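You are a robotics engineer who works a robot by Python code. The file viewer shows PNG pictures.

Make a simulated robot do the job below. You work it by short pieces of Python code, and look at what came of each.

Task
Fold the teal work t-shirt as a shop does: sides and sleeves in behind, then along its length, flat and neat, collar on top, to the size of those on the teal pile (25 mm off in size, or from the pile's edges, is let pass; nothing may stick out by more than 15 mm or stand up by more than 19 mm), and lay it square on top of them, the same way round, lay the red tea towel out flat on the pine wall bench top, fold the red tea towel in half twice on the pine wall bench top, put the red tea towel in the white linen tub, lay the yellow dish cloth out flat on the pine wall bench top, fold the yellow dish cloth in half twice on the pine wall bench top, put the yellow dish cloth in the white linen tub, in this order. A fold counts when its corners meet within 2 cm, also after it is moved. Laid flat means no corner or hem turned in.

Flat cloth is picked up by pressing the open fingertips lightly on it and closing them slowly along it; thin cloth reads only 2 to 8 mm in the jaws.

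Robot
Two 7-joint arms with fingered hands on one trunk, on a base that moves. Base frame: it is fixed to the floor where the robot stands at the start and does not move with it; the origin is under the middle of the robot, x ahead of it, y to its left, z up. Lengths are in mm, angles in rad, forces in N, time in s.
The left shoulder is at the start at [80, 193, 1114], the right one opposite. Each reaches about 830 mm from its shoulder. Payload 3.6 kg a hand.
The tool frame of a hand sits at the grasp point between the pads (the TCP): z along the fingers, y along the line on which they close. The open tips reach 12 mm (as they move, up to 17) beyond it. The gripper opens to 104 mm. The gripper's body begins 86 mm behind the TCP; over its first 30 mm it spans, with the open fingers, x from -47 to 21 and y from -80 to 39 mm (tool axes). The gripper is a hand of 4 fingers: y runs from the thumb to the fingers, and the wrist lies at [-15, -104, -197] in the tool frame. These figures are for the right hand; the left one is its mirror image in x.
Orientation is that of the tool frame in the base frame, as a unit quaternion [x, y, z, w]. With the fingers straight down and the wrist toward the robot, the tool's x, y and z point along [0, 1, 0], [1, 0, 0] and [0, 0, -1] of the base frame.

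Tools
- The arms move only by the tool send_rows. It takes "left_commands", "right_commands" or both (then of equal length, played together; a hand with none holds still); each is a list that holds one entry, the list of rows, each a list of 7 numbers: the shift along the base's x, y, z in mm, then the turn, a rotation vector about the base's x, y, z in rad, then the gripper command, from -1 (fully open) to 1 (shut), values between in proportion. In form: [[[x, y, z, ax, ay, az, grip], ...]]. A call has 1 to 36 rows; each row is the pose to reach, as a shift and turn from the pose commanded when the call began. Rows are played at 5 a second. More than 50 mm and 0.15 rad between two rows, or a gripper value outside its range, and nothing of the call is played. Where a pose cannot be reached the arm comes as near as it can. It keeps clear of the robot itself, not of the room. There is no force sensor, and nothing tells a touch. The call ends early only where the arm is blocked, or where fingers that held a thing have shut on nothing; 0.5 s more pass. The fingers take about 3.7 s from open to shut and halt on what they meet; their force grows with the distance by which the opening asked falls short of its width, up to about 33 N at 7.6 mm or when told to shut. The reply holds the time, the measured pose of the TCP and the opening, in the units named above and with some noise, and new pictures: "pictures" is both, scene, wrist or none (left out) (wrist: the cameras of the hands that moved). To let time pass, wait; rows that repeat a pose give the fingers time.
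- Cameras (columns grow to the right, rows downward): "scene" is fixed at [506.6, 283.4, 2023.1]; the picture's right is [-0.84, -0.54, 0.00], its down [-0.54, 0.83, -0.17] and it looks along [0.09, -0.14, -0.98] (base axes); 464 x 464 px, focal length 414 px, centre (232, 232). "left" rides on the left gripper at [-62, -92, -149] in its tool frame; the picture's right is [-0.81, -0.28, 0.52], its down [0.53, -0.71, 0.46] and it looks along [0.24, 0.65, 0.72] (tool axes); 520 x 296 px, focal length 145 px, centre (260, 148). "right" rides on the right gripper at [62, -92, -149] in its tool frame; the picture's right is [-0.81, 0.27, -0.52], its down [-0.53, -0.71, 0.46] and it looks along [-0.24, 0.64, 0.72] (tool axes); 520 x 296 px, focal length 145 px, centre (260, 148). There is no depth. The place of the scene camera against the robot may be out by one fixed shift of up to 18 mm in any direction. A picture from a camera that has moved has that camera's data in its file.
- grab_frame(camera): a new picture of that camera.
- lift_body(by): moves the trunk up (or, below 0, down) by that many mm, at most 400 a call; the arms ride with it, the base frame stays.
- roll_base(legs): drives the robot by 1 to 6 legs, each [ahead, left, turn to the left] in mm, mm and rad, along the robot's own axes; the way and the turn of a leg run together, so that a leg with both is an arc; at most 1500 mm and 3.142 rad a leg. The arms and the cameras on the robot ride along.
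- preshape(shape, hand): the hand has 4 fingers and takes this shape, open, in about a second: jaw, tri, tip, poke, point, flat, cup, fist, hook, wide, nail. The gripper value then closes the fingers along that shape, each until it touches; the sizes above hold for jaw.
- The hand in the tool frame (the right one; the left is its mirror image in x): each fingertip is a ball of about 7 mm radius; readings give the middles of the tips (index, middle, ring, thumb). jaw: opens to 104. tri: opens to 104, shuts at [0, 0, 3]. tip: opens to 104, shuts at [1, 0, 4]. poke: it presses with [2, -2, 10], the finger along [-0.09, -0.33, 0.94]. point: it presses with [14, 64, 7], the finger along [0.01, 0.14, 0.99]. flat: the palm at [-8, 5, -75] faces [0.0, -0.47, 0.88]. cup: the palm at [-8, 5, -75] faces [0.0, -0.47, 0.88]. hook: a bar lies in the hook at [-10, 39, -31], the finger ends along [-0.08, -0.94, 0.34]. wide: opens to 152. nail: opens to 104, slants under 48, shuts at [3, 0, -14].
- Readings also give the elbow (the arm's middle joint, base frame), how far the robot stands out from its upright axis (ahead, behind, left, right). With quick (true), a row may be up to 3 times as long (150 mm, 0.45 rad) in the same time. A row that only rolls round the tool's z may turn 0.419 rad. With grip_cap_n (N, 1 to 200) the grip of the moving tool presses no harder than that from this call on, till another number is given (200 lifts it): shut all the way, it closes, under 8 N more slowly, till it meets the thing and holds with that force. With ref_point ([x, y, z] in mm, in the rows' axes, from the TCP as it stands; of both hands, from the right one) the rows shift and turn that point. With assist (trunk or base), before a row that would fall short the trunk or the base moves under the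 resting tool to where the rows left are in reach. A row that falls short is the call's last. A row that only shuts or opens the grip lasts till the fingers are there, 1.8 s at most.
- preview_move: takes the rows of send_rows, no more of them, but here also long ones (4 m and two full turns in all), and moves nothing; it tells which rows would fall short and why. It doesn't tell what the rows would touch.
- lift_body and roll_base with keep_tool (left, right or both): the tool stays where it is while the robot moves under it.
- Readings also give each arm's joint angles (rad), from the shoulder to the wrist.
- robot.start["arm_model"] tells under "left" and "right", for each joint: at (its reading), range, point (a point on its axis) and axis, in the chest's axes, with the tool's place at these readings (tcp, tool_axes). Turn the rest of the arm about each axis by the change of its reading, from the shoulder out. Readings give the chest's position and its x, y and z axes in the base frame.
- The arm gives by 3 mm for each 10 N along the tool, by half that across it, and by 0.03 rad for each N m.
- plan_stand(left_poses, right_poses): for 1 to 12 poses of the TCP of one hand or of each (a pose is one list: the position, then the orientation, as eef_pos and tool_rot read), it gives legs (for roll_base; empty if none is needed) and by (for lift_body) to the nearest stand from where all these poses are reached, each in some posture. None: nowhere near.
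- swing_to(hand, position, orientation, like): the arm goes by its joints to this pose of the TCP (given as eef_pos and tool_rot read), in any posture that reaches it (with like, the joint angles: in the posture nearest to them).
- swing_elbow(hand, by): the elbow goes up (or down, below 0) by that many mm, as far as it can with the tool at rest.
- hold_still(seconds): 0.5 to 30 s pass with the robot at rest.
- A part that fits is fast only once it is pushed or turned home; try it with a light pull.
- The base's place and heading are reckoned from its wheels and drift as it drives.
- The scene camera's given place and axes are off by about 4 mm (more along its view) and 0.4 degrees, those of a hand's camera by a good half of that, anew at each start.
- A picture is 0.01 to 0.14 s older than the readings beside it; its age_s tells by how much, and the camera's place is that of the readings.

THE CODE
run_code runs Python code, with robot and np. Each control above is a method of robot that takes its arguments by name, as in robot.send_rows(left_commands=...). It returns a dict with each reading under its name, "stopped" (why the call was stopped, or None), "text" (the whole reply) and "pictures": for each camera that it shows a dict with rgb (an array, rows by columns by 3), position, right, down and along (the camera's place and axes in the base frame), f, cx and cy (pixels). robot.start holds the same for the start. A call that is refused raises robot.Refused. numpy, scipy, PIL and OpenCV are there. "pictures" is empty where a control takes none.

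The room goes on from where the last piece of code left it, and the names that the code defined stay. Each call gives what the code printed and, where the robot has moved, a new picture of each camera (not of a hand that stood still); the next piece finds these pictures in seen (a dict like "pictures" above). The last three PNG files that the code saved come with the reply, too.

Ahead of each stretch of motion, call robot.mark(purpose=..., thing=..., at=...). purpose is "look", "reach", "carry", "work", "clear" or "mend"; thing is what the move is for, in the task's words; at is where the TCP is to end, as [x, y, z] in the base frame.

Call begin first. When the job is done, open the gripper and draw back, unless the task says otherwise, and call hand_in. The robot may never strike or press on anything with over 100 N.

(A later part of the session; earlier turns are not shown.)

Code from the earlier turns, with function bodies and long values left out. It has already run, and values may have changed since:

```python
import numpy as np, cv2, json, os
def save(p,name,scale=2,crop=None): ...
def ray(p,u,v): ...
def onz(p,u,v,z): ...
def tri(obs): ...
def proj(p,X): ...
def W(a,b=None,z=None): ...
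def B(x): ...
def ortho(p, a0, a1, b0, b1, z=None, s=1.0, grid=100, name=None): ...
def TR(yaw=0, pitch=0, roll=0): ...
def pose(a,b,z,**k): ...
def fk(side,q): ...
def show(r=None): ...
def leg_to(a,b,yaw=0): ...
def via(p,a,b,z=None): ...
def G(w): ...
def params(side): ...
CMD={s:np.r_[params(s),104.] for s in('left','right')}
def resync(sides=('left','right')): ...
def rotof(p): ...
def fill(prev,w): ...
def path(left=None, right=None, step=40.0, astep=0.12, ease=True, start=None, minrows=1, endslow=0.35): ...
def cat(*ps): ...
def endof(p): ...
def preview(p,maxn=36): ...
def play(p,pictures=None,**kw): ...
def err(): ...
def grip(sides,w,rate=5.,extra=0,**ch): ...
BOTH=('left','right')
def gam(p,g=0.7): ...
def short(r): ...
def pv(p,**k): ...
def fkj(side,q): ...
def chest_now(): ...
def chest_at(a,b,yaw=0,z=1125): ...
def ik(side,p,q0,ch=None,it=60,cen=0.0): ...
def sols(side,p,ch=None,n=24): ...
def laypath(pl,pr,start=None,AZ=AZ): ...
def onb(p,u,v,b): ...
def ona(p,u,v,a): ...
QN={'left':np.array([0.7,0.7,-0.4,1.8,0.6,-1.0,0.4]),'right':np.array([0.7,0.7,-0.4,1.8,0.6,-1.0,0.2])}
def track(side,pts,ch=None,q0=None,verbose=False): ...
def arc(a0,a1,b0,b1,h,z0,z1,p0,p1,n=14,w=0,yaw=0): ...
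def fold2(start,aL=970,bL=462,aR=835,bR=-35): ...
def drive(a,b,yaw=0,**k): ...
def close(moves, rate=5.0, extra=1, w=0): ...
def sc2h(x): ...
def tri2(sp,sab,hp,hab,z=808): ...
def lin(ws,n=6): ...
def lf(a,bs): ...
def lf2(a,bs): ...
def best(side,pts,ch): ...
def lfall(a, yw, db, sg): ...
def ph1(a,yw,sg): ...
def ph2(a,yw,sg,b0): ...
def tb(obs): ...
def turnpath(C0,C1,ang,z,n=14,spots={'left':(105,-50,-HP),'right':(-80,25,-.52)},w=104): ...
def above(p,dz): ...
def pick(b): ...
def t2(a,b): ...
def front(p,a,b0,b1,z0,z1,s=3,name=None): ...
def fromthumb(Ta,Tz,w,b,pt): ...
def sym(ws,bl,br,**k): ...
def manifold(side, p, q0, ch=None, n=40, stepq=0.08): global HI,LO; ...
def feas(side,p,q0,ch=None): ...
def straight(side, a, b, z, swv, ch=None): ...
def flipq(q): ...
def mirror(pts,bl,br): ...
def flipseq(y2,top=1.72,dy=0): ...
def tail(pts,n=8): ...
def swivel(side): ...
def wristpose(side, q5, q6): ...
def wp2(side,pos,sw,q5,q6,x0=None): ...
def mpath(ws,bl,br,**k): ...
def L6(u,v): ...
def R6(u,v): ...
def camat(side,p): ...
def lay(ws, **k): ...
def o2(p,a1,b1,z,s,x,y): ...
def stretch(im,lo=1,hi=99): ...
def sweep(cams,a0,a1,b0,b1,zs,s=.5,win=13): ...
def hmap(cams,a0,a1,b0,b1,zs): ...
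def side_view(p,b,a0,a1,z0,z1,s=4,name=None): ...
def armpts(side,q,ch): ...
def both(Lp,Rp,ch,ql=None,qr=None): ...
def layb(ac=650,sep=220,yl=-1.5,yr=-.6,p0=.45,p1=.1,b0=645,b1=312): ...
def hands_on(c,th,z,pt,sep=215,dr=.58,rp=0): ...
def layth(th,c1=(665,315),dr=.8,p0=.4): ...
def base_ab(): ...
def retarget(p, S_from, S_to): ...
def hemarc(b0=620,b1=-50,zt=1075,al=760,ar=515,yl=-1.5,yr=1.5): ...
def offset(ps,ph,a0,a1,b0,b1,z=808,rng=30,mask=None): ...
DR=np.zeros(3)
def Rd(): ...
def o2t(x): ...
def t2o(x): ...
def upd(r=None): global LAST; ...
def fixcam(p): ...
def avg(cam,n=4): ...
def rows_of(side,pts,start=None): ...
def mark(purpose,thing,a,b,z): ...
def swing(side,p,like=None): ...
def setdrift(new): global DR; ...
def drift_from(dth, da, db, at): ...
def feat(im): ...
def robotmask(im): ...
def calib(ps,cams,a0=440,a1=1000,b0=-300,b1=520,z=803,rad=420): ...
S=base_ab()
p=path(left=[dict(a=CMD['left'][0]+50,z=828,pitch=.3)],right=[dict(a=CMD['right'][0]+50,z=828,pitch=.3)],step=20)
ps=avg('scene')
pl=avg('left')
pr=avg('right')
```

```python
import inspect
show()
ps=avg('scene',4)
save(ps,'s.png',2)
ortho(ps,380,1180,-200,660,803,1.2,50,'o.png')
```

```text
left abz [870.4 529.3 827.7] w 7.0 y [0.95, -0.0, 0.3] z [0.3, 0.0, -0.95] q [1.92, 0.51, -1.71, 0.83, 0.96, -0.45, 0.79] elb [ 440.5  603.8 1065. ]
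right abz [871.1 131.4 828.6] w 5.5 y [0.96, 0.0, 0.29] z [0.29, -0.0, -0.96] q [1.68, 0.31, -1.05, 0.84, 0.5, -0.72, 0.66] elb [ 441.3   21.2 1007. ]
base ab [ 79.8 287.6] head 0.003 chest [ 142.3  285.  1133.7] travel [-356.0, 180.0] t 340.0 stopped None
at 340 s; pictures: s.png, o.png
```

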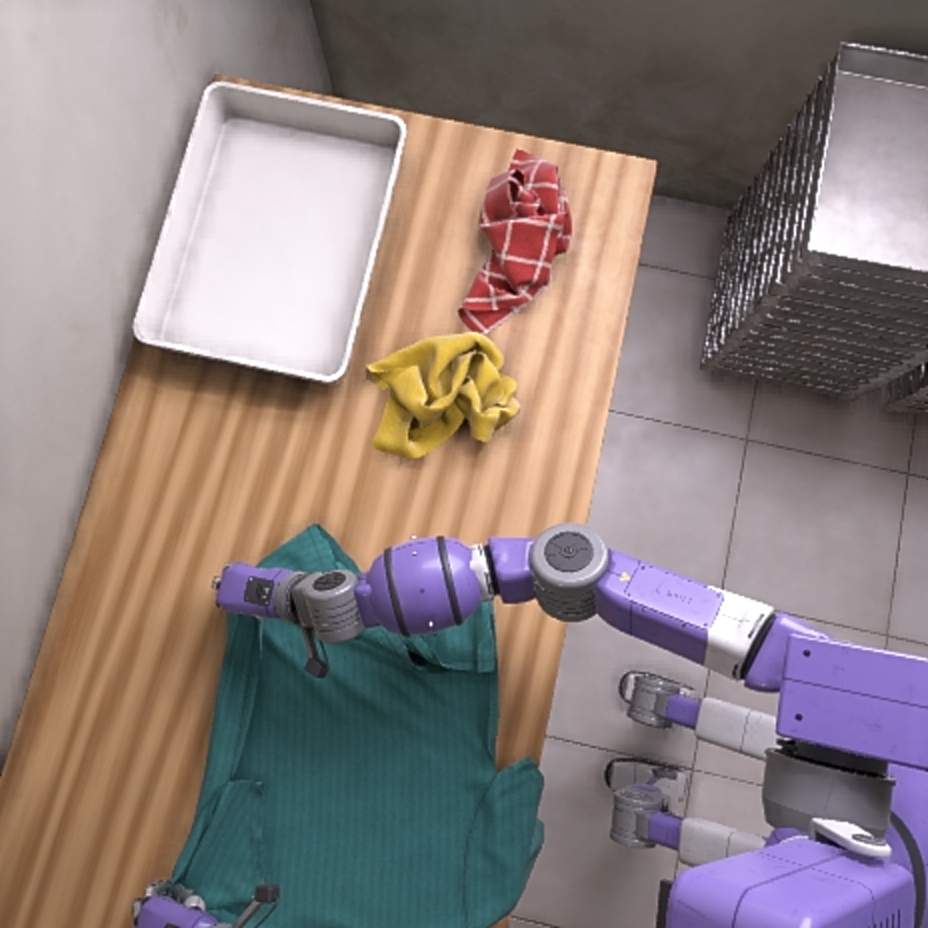

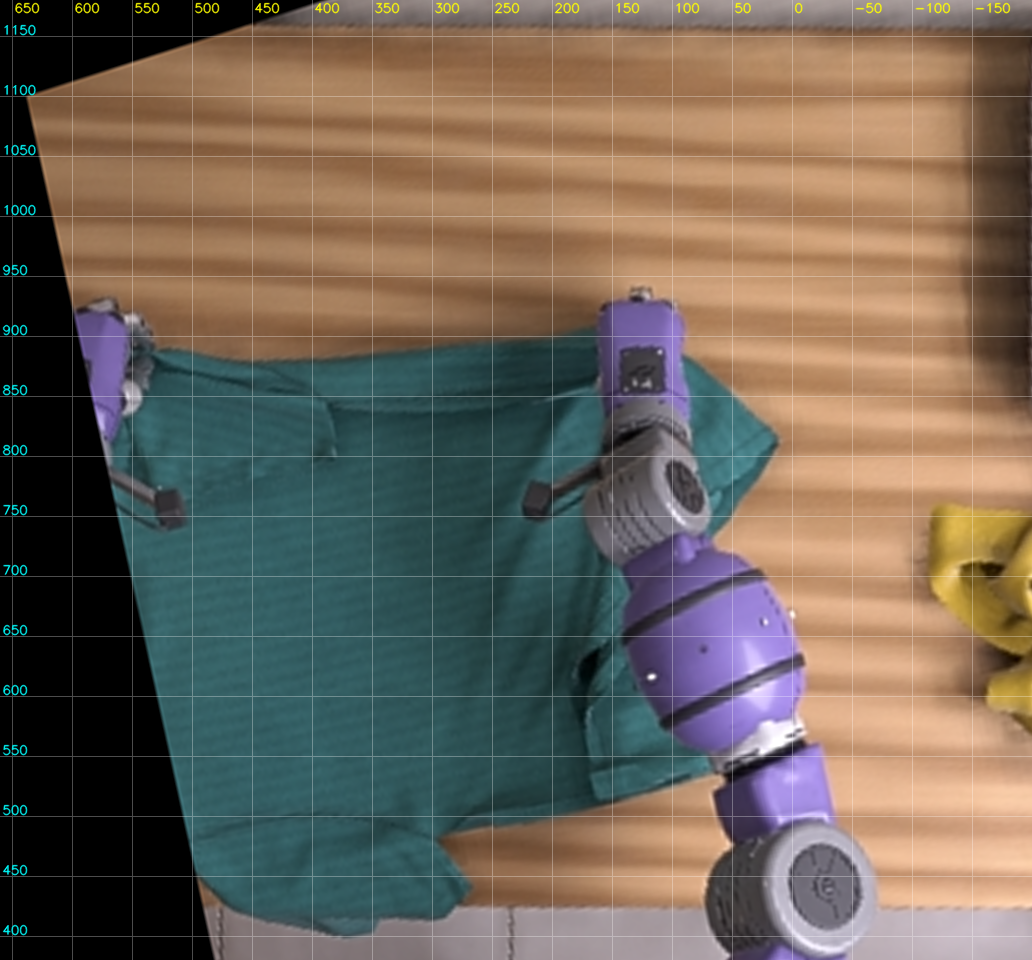

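```python
pl=avg('left',4); pr=avg('right',4)
save(pl,'l.png',2); save(pr,'r.png',2)
print(CMD)
```

```text
{'left': array([871.2, 528.8, 828. ,   0. ,   0.3,   0. ,   0. ]), 'right': array([871.7, 131.2, 828. ,   0. ,   0.3,  -0. ,   0. ])}
at 340 s; pictures: l.png, r.png
```

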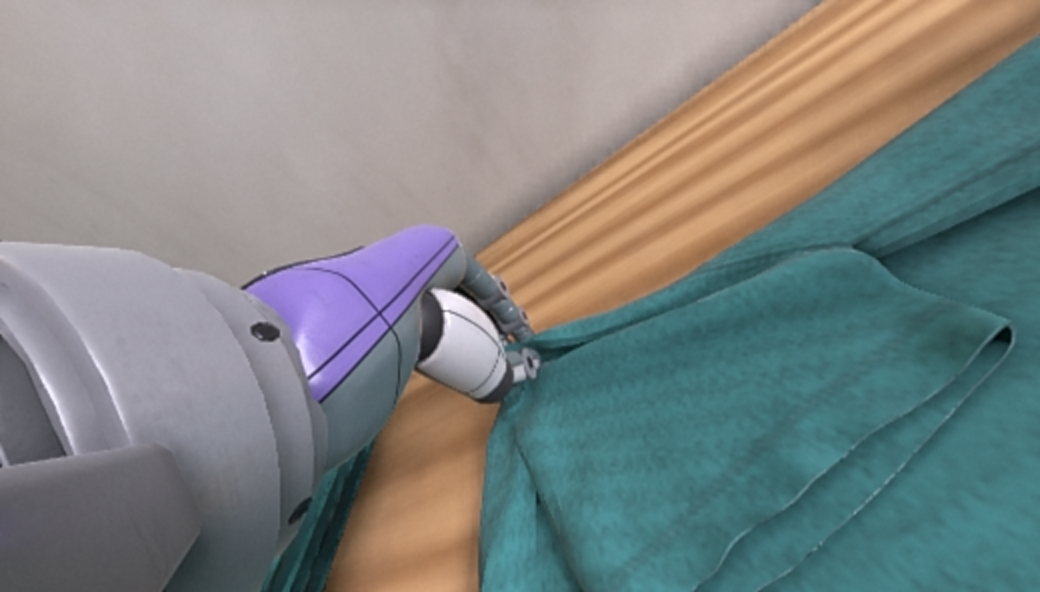

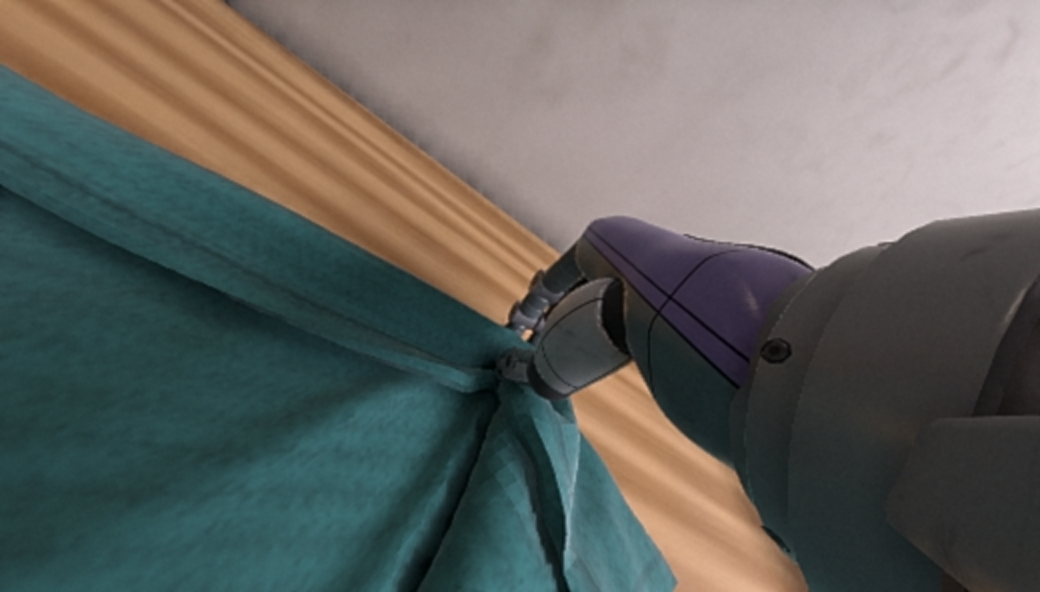

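```python
p1=grip(BOTH,36,rate=12)
p2=path(left=[dict(z=880,w=44),dict(a=720,b=600,z=990,pitch=.15),dict(a=600,b=620,z=1000,pitch=.05)],
        right=[dict(z=880,w=44),dict(a=720,b=-20,z=990,pitch=.15,yaw=-.2),dict(a=560,b=-170,z=1000,pitch=.05,yaw=-.4)],start=endof(p1))
p=cat(p1,p2)
print(pv(p))
```

```text
18 rows: every row is in reach
at 340 s; pictures: scene
```

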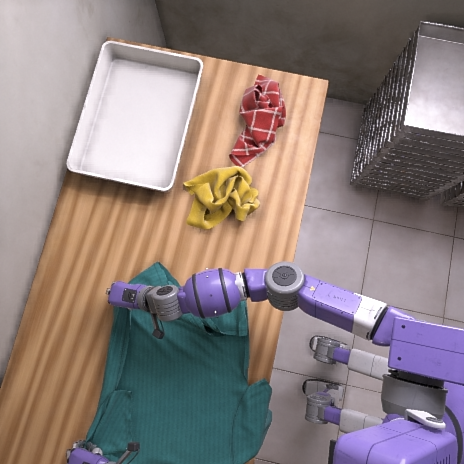

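```python
mark('clear','teal work t-shirt',560,-170,1000)
play(p); show()
ps=avg('scene',4);pl=avg('left',4); pr=avg('right',4)
ortho(ps,380,1000,-200,660,803,1.3,50,'o.png')
save(pl,'l.png',2); save(pr,'r.png',2)
```

```text
left abz [598.8 620.8 999.2] w 42.9 y [1.0, 0.0, 0.05] z [0.05, 0.0, -1.0] q [2.37, 1.4, -1.62, 2.03, 1.27, -1.17, 0.69] elb [ 238.2  780.  1142. ]
right abz [ 559.9 -169.8 1000. ] w 43.2 y [0.92, -0.39, 0.05] z [0.05, -0.02, -1.0] q [1.53, 1.61, -0.77, 1.99, 1.17, -1.26, 0.83] elb [ 177.2 -220.5 1136. ]
base ab [ 79.8 287.6] head 0.003 chest [ 142.3  285.  1133.4] travel [-356.0, 180.0] t 345.4 stopped None
at 345 s; pictures: scene, right, left, o.png, l.png, r.png
```

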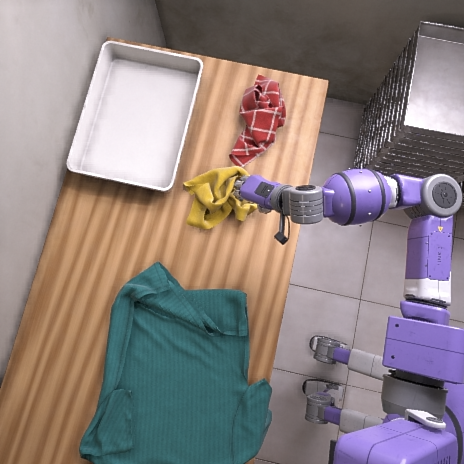

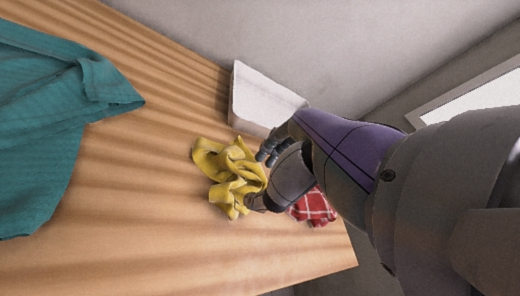

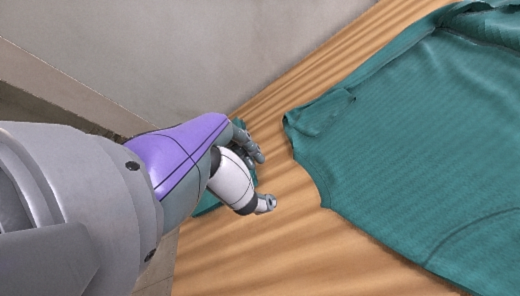

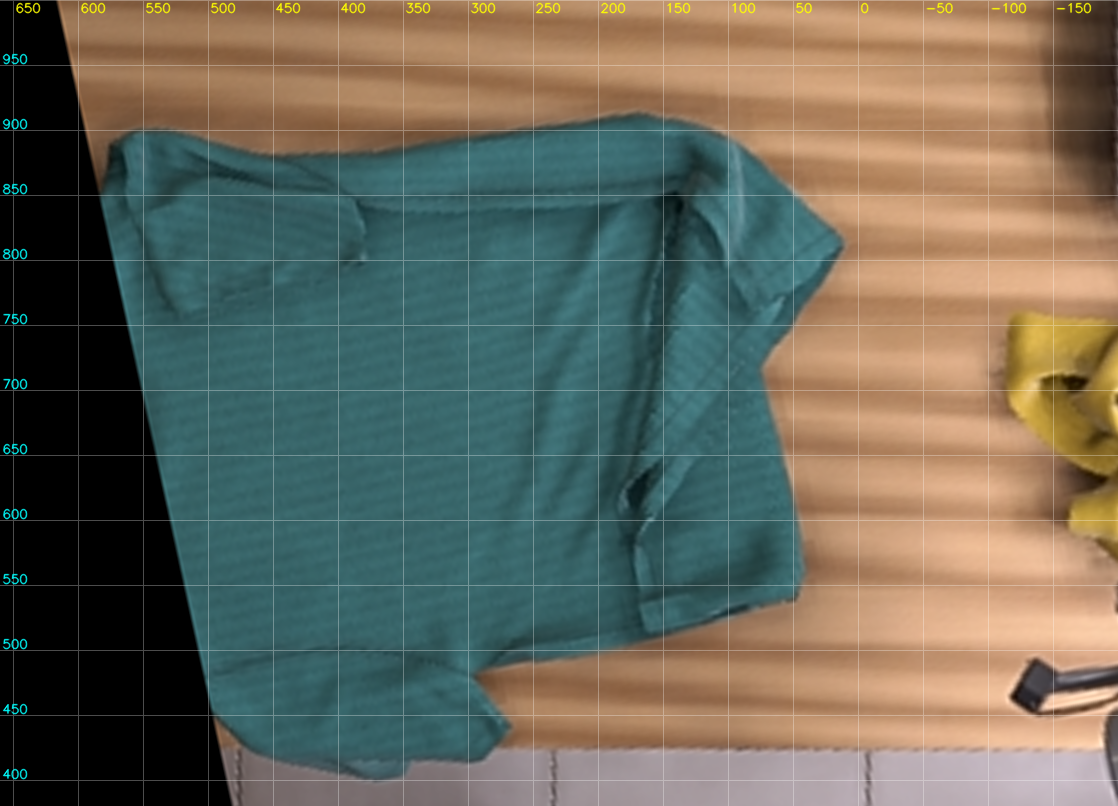

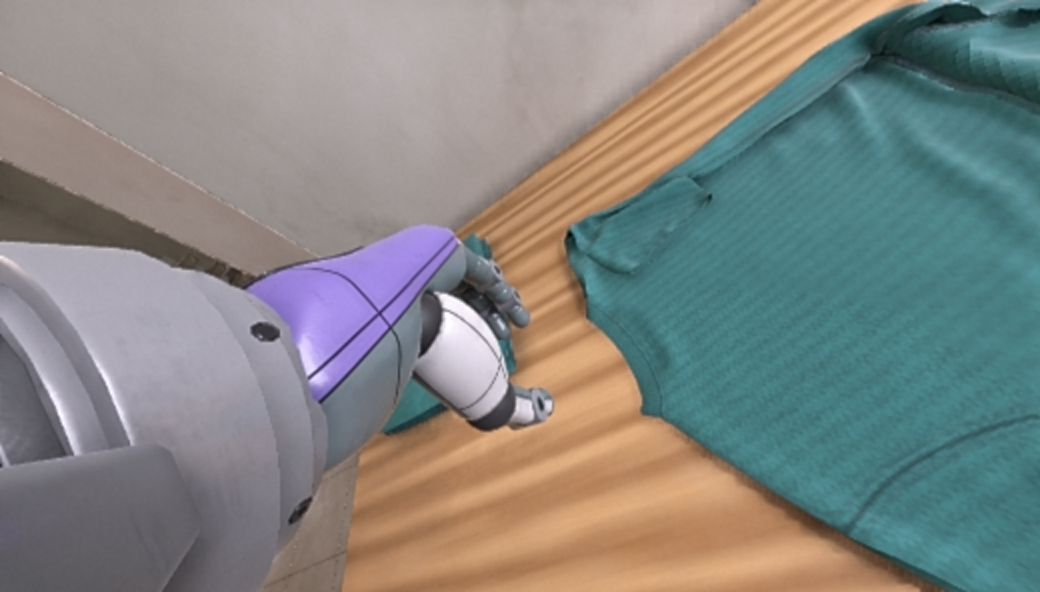

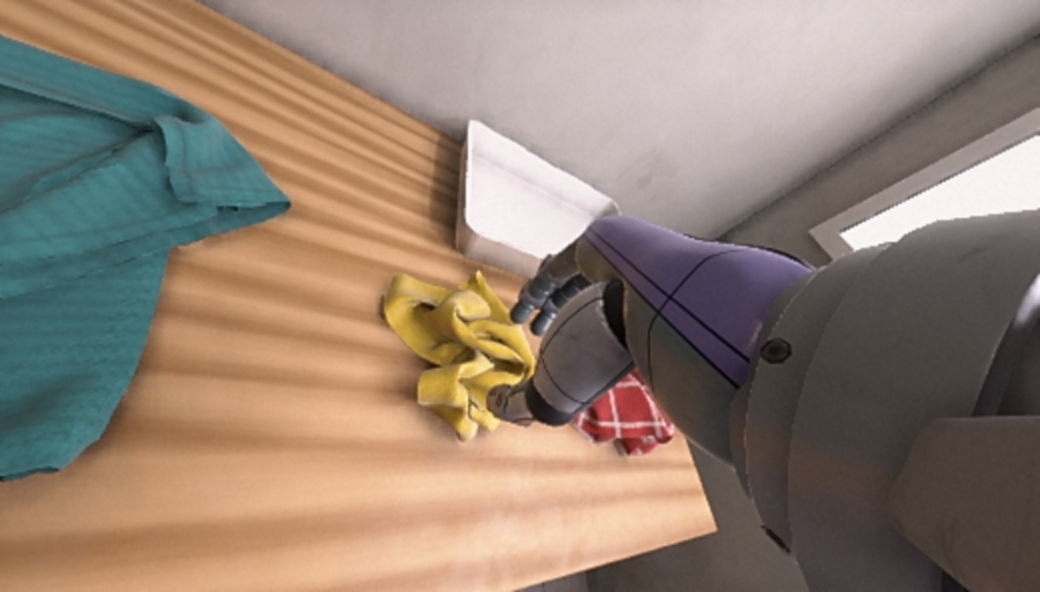

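```python
print(DR)
ps=avg('scene',8)
ortho(ps,480,940,-20,300,806,2.4,20,'o.png')
ortho(pr,480,940,-20,300,806,2.4,20,'o2.png')
ortho(pl,400,940,280,720,804,2,20,'o3.png')
```

```text
[-0.  12.2 -0.9]
at 345 s; pictures: o.png, o2.png, o3.png
```

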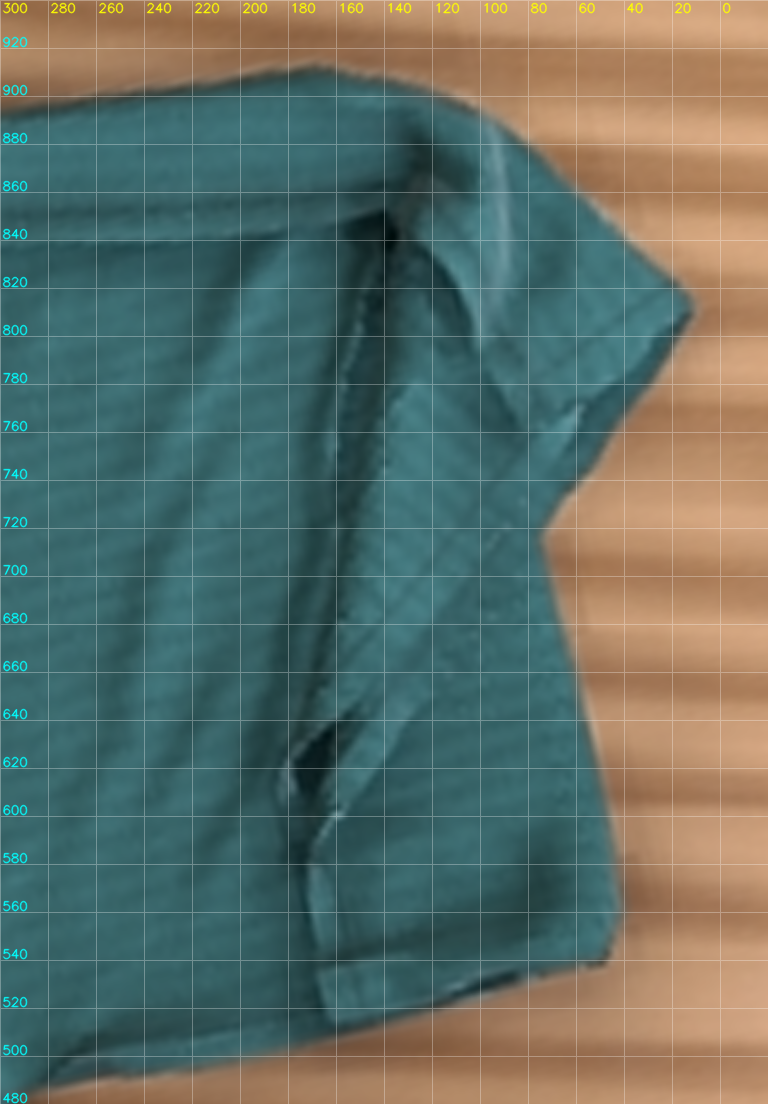

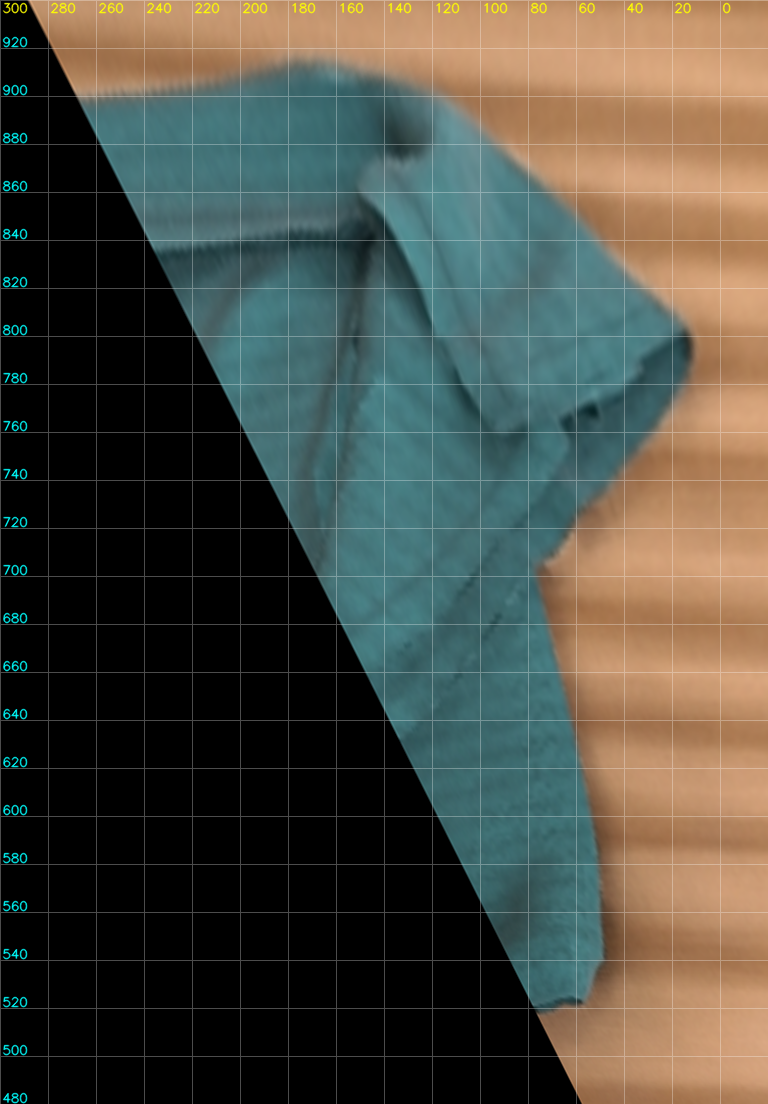

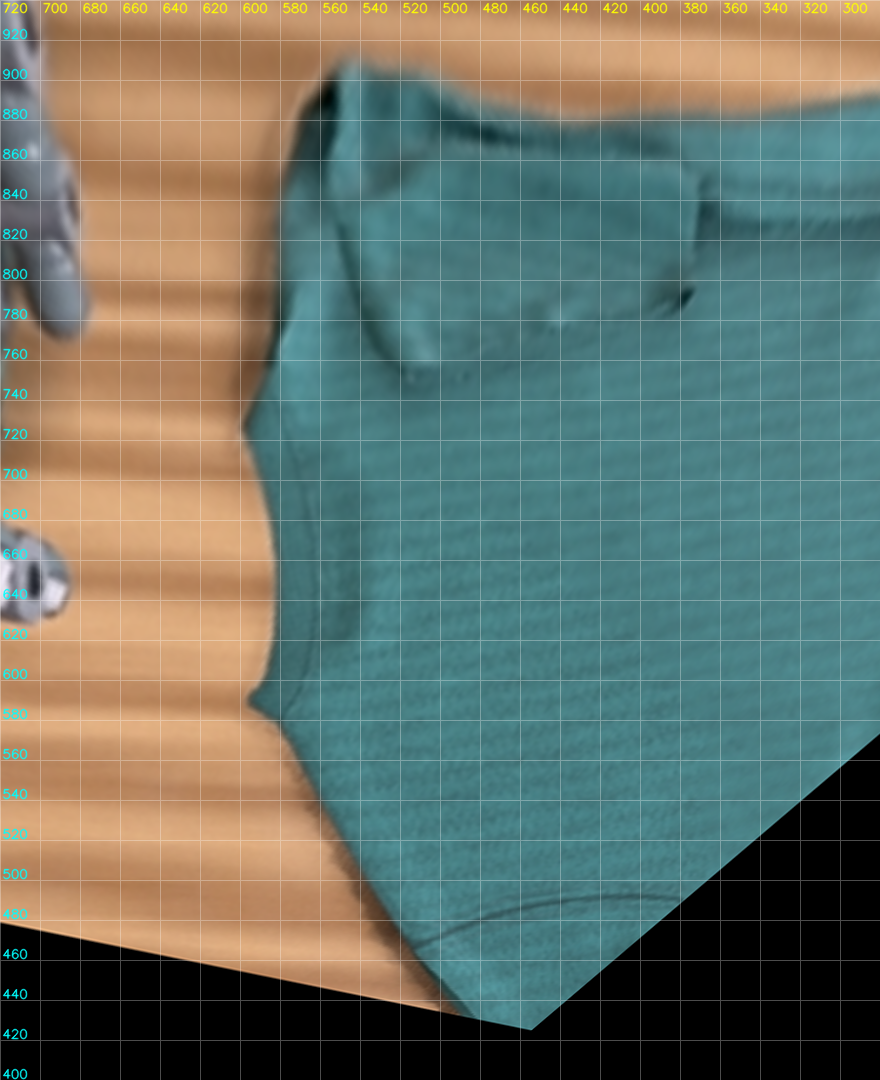

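```python
new=calib(ps,[pl,pr]); setdrift(new); print(DR); show()
p=path(right=[dict(a=560,b=20,z=960,yaw=.6,pitch=.03),dict(a=548,b=150,z=885,yaw=1.5,pitch=.015,w=50)])
print(pv(p))
```

```text
drift [ -0.  -12.2   0.7] fit 0.607
[-0.   0.3 -4. ]
left abz [610.8 620.1 999.2] w 42.9 y [1.0, 0.0, 0.05] z [0.05, 0.0, -1.0] q [2.37, 1.4, -1.62, 2.03, 1.27, -1.17, 0.69] elb [ 250.  779. 1142.]
right abz [ 572.2 -170.5 1000. ] w 43.2 y [0.92, -0.39, 0.05] z [0.05, -0.02, -1.0] q [1.53, 1.61, -0.77, 1.99, 1.17, -1.26, 0.83] elb [ 189.6 -221.5 1136. ]
base ab [ 91.9 286.6] head 0.004 chest [ 154.4  284.  1133.4] travel [-356.0, 180.0] t 345.4 stopped None
18 rows: every row is in reach
at 345 s; pictures: scene
```

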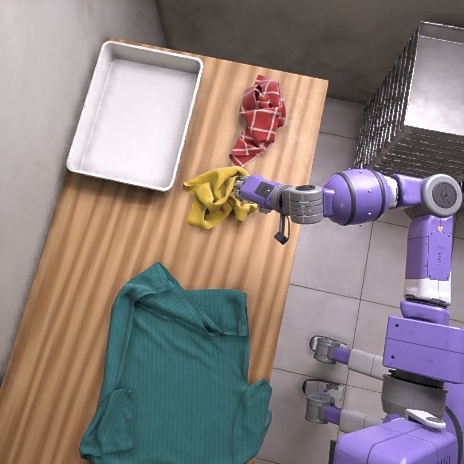

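```python
ps0=ps
mark('mend','teal work t-shirt',548,150,885)
play(p); show()
pr=avg('right',4); pl=avg('left',4)
save(pr,'r.png',2)
ortho(pr,480,760,20,300,808,3,20,'o2.png')
ortho(pl,480,760,20,300,808,3,20,'o3.png')
```

```text
left abz [611.3 620.  999.2] w 42.9 y [1.0, 0.0, 0.05] z [0.05, 0.0, -1.0] q [2.37, 1.4, -1.62, 2.03, 1.27, -1.17, 0.69] elb [ 251.   778.7 1142. ]
right abz [548.4 150.1 885.2] w 49.1 y [0.07, 1.0, 0.02] z [0.01, 0.02, -1.0] q [1.52, 0.96, -0.94, 1.94, 1.7, -1.26, -0.68] elb [ 344.5 -150.3 1025. ]
base ab [ 91.9 286.6] head 0.004 chest [ 154.5  284.  1133.8] travel [-356.0, 180.0] t 349.4 stopped None
at 349 s; pictures: scene, right, r.png, o2.png, o3.png
```

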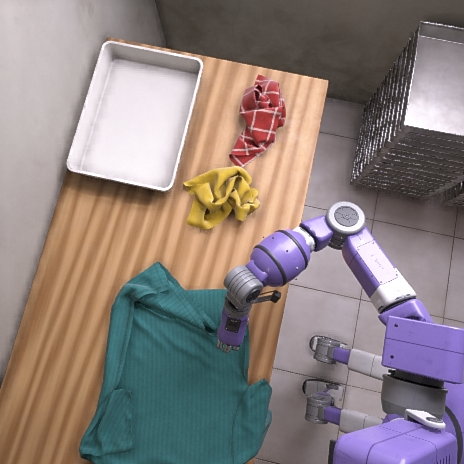

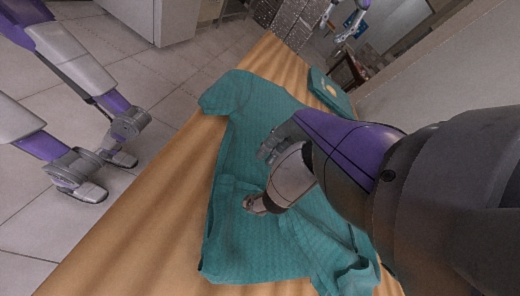

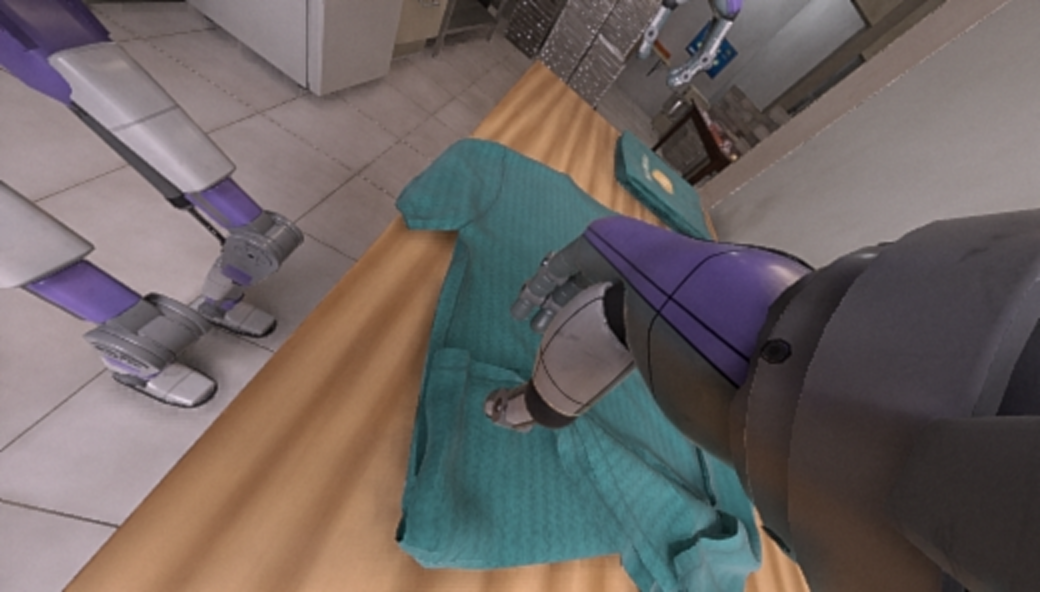

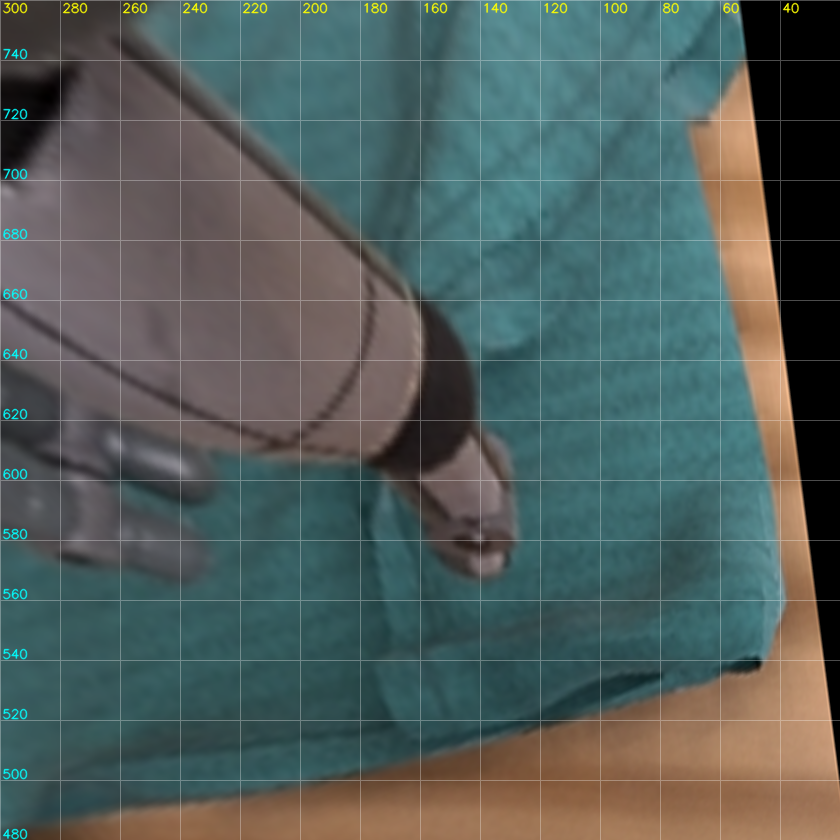

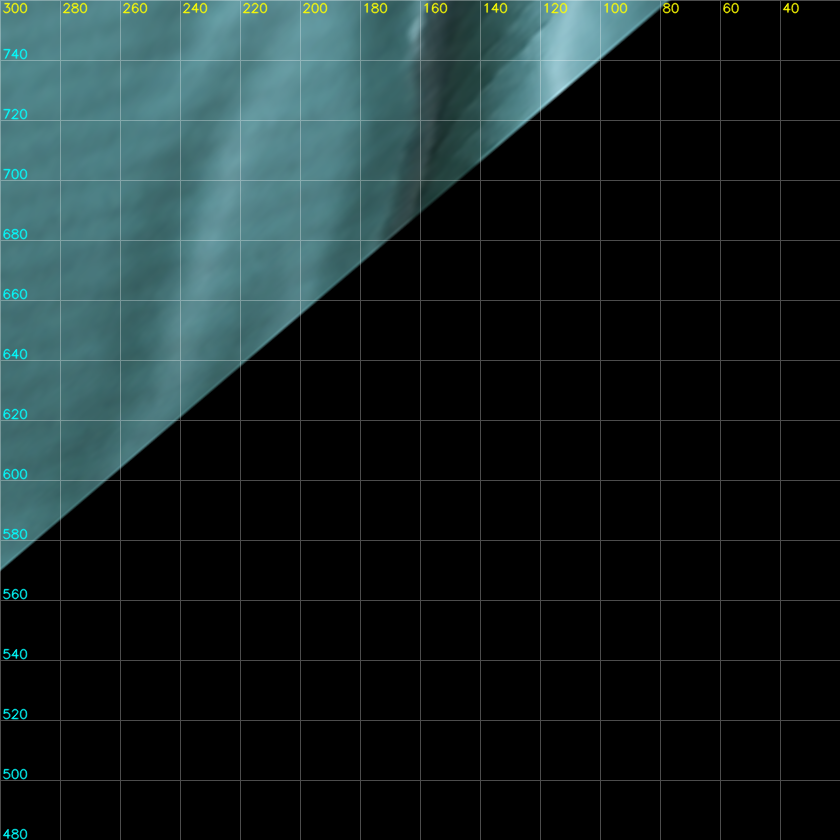

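```python
mark('mend','teal work t-shirt',542,160,815.5)
p1=path(right=[dict(a=542,b=162,z=840,pitch=.06,w=46),dict(z=815.5)],step=25)
play(p1); show()
p2=close({'right':dict(b=162-23,a=540.5)},rate=5,extra=1)
play(p2,grip_cap_n=14); show()
play(path(right=[dict(z=850,b=128)],step=15)); show()
pr=avg('right',4); save(pr,'r.png',2); save(pr,'r2.png',5,crop=(180,110,340,240))
```

```text
left abz [611.  620.1 999.3] w 42.9 y [1.0, 0.0, 0.05] z [0.05, 0.0, -1.0] q [2.37, 1.4, -1.62, 2.03, 1.27, -1.17, 0.69] elb [ 251.   778.7 1142. ]
right abz [541.9 162.1 816.7] w 45.8 y [0.07, 1.0, 0.06] z [0.01, 0.06, -1.0] q [1.38, 0.94, -1.0, 1.9, 1.64, -1.1, -0.78] elb [ 331.9 -147.   999. ]
base ab [ 91.9 286.6] head 0.004 chest [ 154.2  284.  1134. ] travel [-356.0, 180.0] t 350.8 stopped None
left abz [611.2 620.1 999.2] w 42.9 y [1.0, 0.0, 0.05] z [0.05, 0.0, -1.0] q [2.37, 1.4, -1.62, 2.03, 1.27, -1.17, 0.69] elb [ 251.   778.7 1142. ]
right abz [540.1 139.2 815.4] w 7.3 y [0.07, 1.0, 0.06] z [0.01, 0.06, -1.0] q [1.35, 1.0, -0.98, 1.89, 1.69, -1.11, -0.84] elb [ 319.7 -157.6 1004. ]
base ab [ 91.9 286.6] head 0.004 chest [ 154.4  284.  1133.9] travel [-356.0, 180.0] t 353.4 stopped None
left abz [611.3 620.  999.2] w 42.9 y [1.0, 0.0, 0.05] z [0.05, 0.0, -1.0] q [2.37, 1.4, -1.62, 2.03, 1.27, -1.17, 0.69] elb [ 251.   778.7 1142. ]
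right abz [540.6 128.  850.3] w 3.6 y [0.07, 1.0, 0.06] z [0.0, 0.06, -1.0] q [1.4, 1.03, -0.93, 1.92, 1.74, -1.17, -0.82] elb [ 318.4 -164.5 1018. ]
base ab [ 91.9 286.6] head 0.004 chest [ 154.4  284.  1133.9] travel [-356.0, 180.0] t 354.6 stopped None
at 355 s; pictures: scene, right, r.png, r2.png
```

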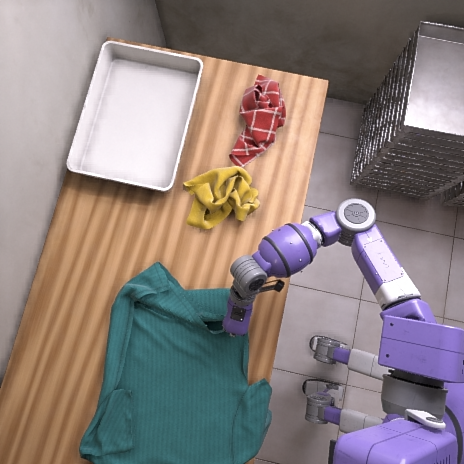

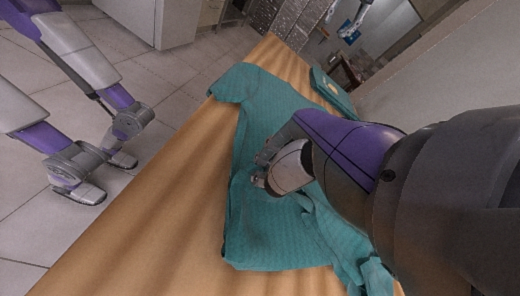

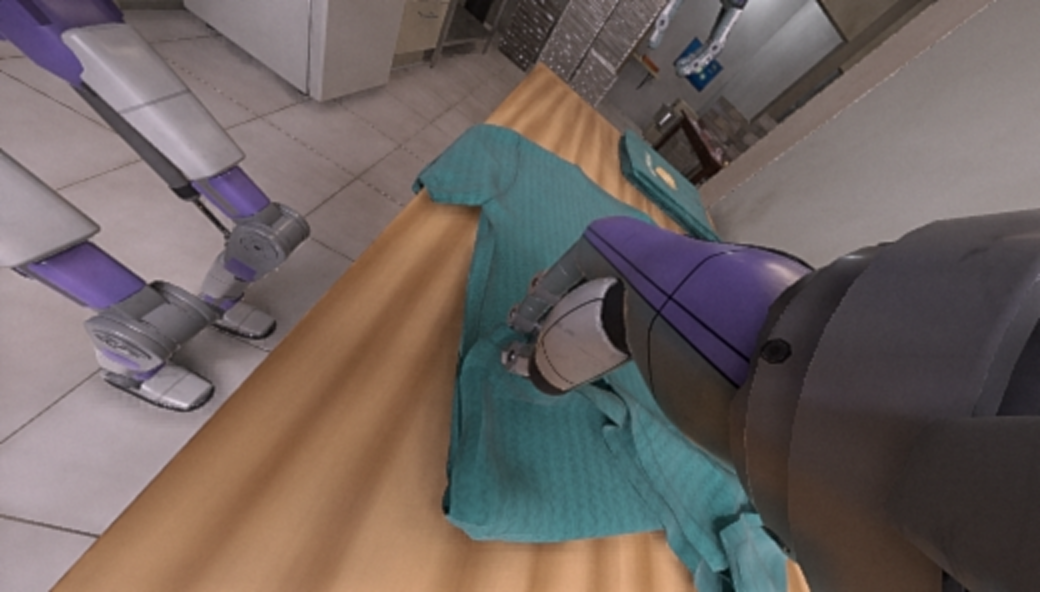

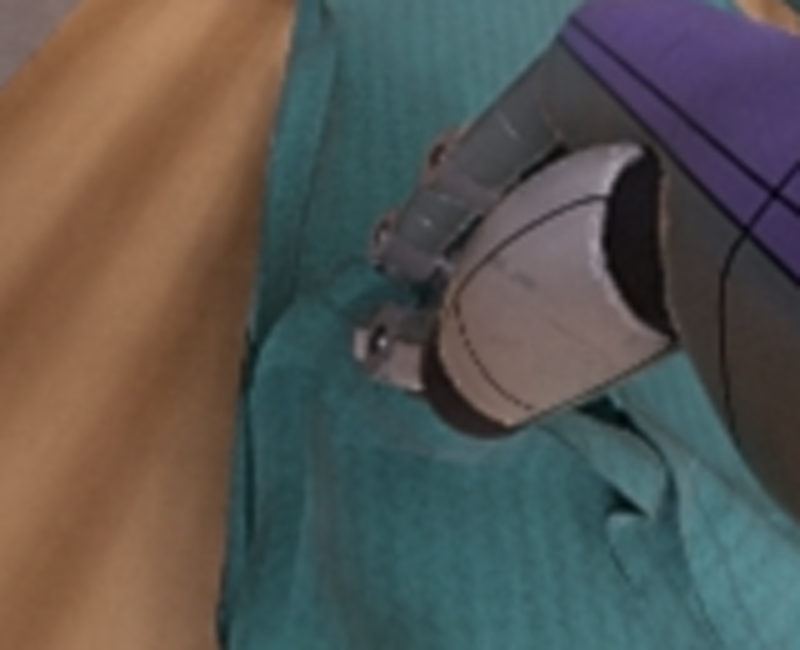

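```python
mark('mend','teal work t-shirt',552,-68,822)
p=path(right=[dict(a=545,b=60,z=890,pitch=.03),dict(a=550,b=-20,z=870,pitch=.015),dict(a=552,b=-68,z=824)],step=28)
print(pv(p)); play(p); show()
ps=avg('scene',4); pr=avg('right',4); save(pr,'r.png',2)
ortho(ps,380,1000,-200,660,803,1.3,50,'o.png')
```

```text
10 rows: every row is in reach
left abz [611.3 620.1 999.2] w 42.9 y [1.0, 0.0, 0.05] z [0.05, 0.0, -1.0] q [2.37, 1.4, -1.62, 2.03, 1.27, -1.17, 0.69] elb [ 251.   778.7 1142. ]
right abz [551.6 -68.2 824. ] w 3.6 y [0.07, 1.0, 0.02] z [0.0, 0.02, -1.0] q [1.31, 1.23, -0.85, 1.48, 1.99, -1.37, -1.43] elb [ 270.5 -195.6 1047. ]
base ab [ 91.9 286.6] head 0.004 chest [ 154.6  284.  1133.4] travel [-356.0, 180.0] t 357.2 stopped None
at 357 s; pictures: scene, right, r.png, o.png
```

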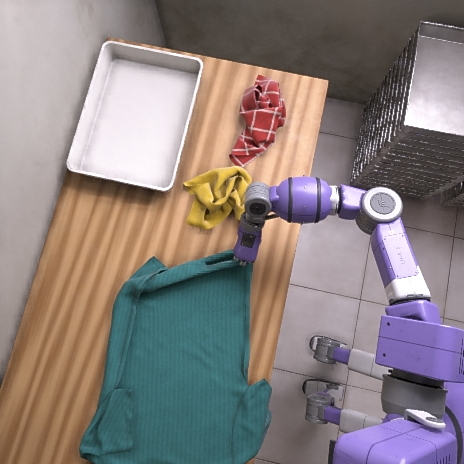

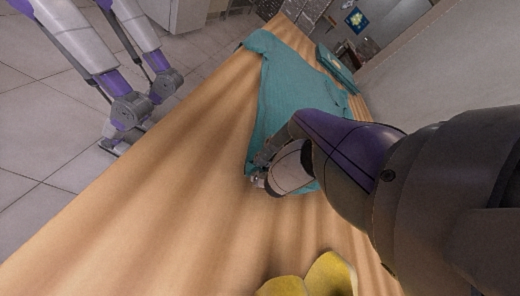

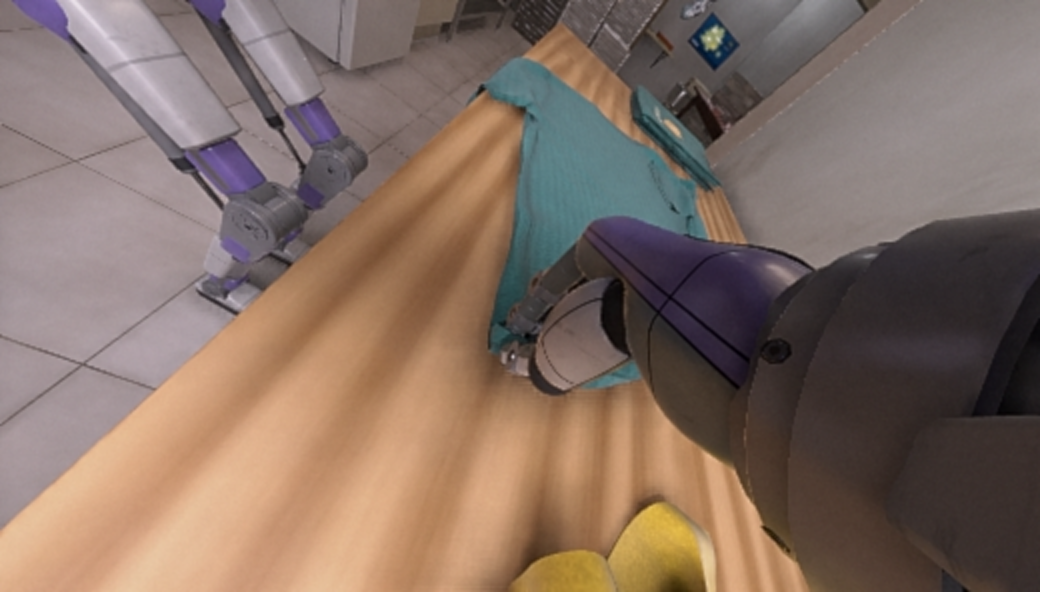

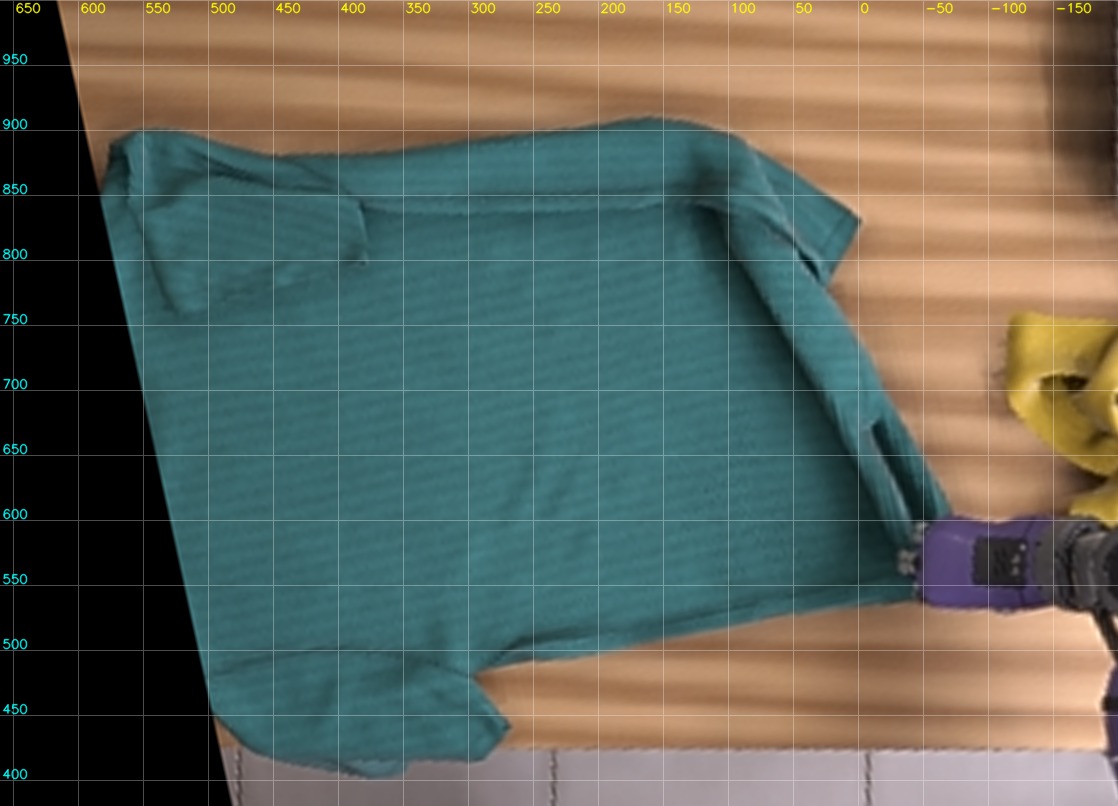

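```python
for cz in (1134,1220,1300):
  for z,pts in ((814,(0.015,)),(900,(0.015,-.2)),(1050,(0.015,.3)),(1200,(.3,.6)),(1400,(.5,.8,1.0))):
    for pt in pts:
        ok=[]
        for d in range(300,960,30):
            ch=chest_at(0,0,0,cz)
            q,e,_=ik('left',np.array([d,300,z,0,pt,0,0.]),QN['left'],ch,cen=.25)
            q2,e2,_=ik('right',np.array([d,-300,z,0,pt,0,0.]),QN['right'],ch,cen=.25)
            if e<1 and e2<1: ok.append(d)
        print(cz,z,pt,(ok[0],ok[-1]) if ok else None)
```

```text
1134 814 0.015 (390, 750)
1134 900 0.015 (420, 750)
1134 900 -0.2 (360, 720)
1134 1050 0.015 (360, 750)
1134 1050 0.3 (450, 810)
1134 1200 0.3 (300, 780)
1134 1200 0.6 (390, 810)
1134 1400 0.5 (300, 690)
1134 1400 0.8 (300, 750)
1134 1400 1.0 (300, 810)
1220 814 0.015 (300, 720)
1220 900 0.015 (360, 720)
1220 900 -0.2 (330, 690)
1220 1050 0.015 (390, 750)
1220 1050 0.3 (450, 780)
1220 1200 0.3 (390, 780)
1220 1200 0.6 (450, 840)
1220 1400 0.5 (300, 720)
1220 1400 0.8 (300, 780)
1220 1400 1.0 (330, 810)
1300 814 0.015 (300, 660)
1300 900 0.015 (300, 690)
1300 900 -0.2 (300, 660)
1300 1050 0.015 (360, 720)
1300 1050 0.3 (390, 780)
1300 1200 0.3 (420, 780)
1300 1200 0.6 (450, 810)
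1300 1400 0.5 (300, 750)
1300 1400 0.8 (390, 810)
1300 1400 1.0 (450, 840)
at 357 s; pictures: none, as the robot has not moved
```

```python
mark('clear','teal work t-shirt',552,-68,905)
p1=path(right=[dict(z=817)],step=20)
p2=grip(['right'],34,rate=12); p2={'right':p2['right']}; p2['right'][:,2]=817
play(cat(p1,p2))
r=upd(robot.lift_body(by=90)); resync(); show()
mark('reach','teal work t-shirt',545,-45,880)
drive(110,232,0); show()
p=path(left=[dict(a=540,b=530,z=960,pitch=.03),dict(a=482,b=498,z=880,yaw=0.1,pitch=.015,w=40)],
       right=[dict(a=555,b=-90,z=900,yaw=.8),dict(a=545,b=-48,z=880,yaw=.15,pitch=.015,w=40)])
print(pv(p))
```

```text
left abz [ 612.1  620.  1088.8] w 42.9 y [1.0, 0.0, 0.05] z [0.05, -0.0, -1.0] q [1.51, 1.28, -0.81, 1.95, 1.17, -1.33, 0.6] elb [ 259.4  769.4 1186. ]
right abz [551.8 -67.2 905.8] w 32.8 y [0.07, 1.0, 0.02] z [0.0, 0.02, -1.0] q [0.98, 0.99, -0.4, 1.38, 1.71, -1.59, -1.4] elb [ 270.  -163.6 1080. ]
base ab [ 92.  286.5] head 0.004 chest [ 133.5  284.1 1225.3] travel [-446.0, 90.0] t 361.3 stopped None
left abz [ 630.4  562.6 1089.8] w 42.9 y [1.0, -0.0, 0.05] z [0.05, -0.0, -1.0] q [1.52, 1.28, -0.81, 1.95, 1.17, -1.33, 0.6] elb [ 278.3  714.2 1186. ]
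right abz [ 567.4 -124.5  906.6] w 32.8 y [0.08, 1.0, 0.02] z [0.01, 0.02, -1.0] q [0.98, 1.0, -0.4, 1.38, 1.71, -1.59, -1.4] elb [ 284.5 -219.5 1080. ]
base ab [108.  232.7] head -0.006 chest [ 150.4  229.  1225.2] travel [-447.0, 89.0] t 362.8 stopped None
13 rows: every row is in reach
at 363 s; pictures: scene, right, left
```

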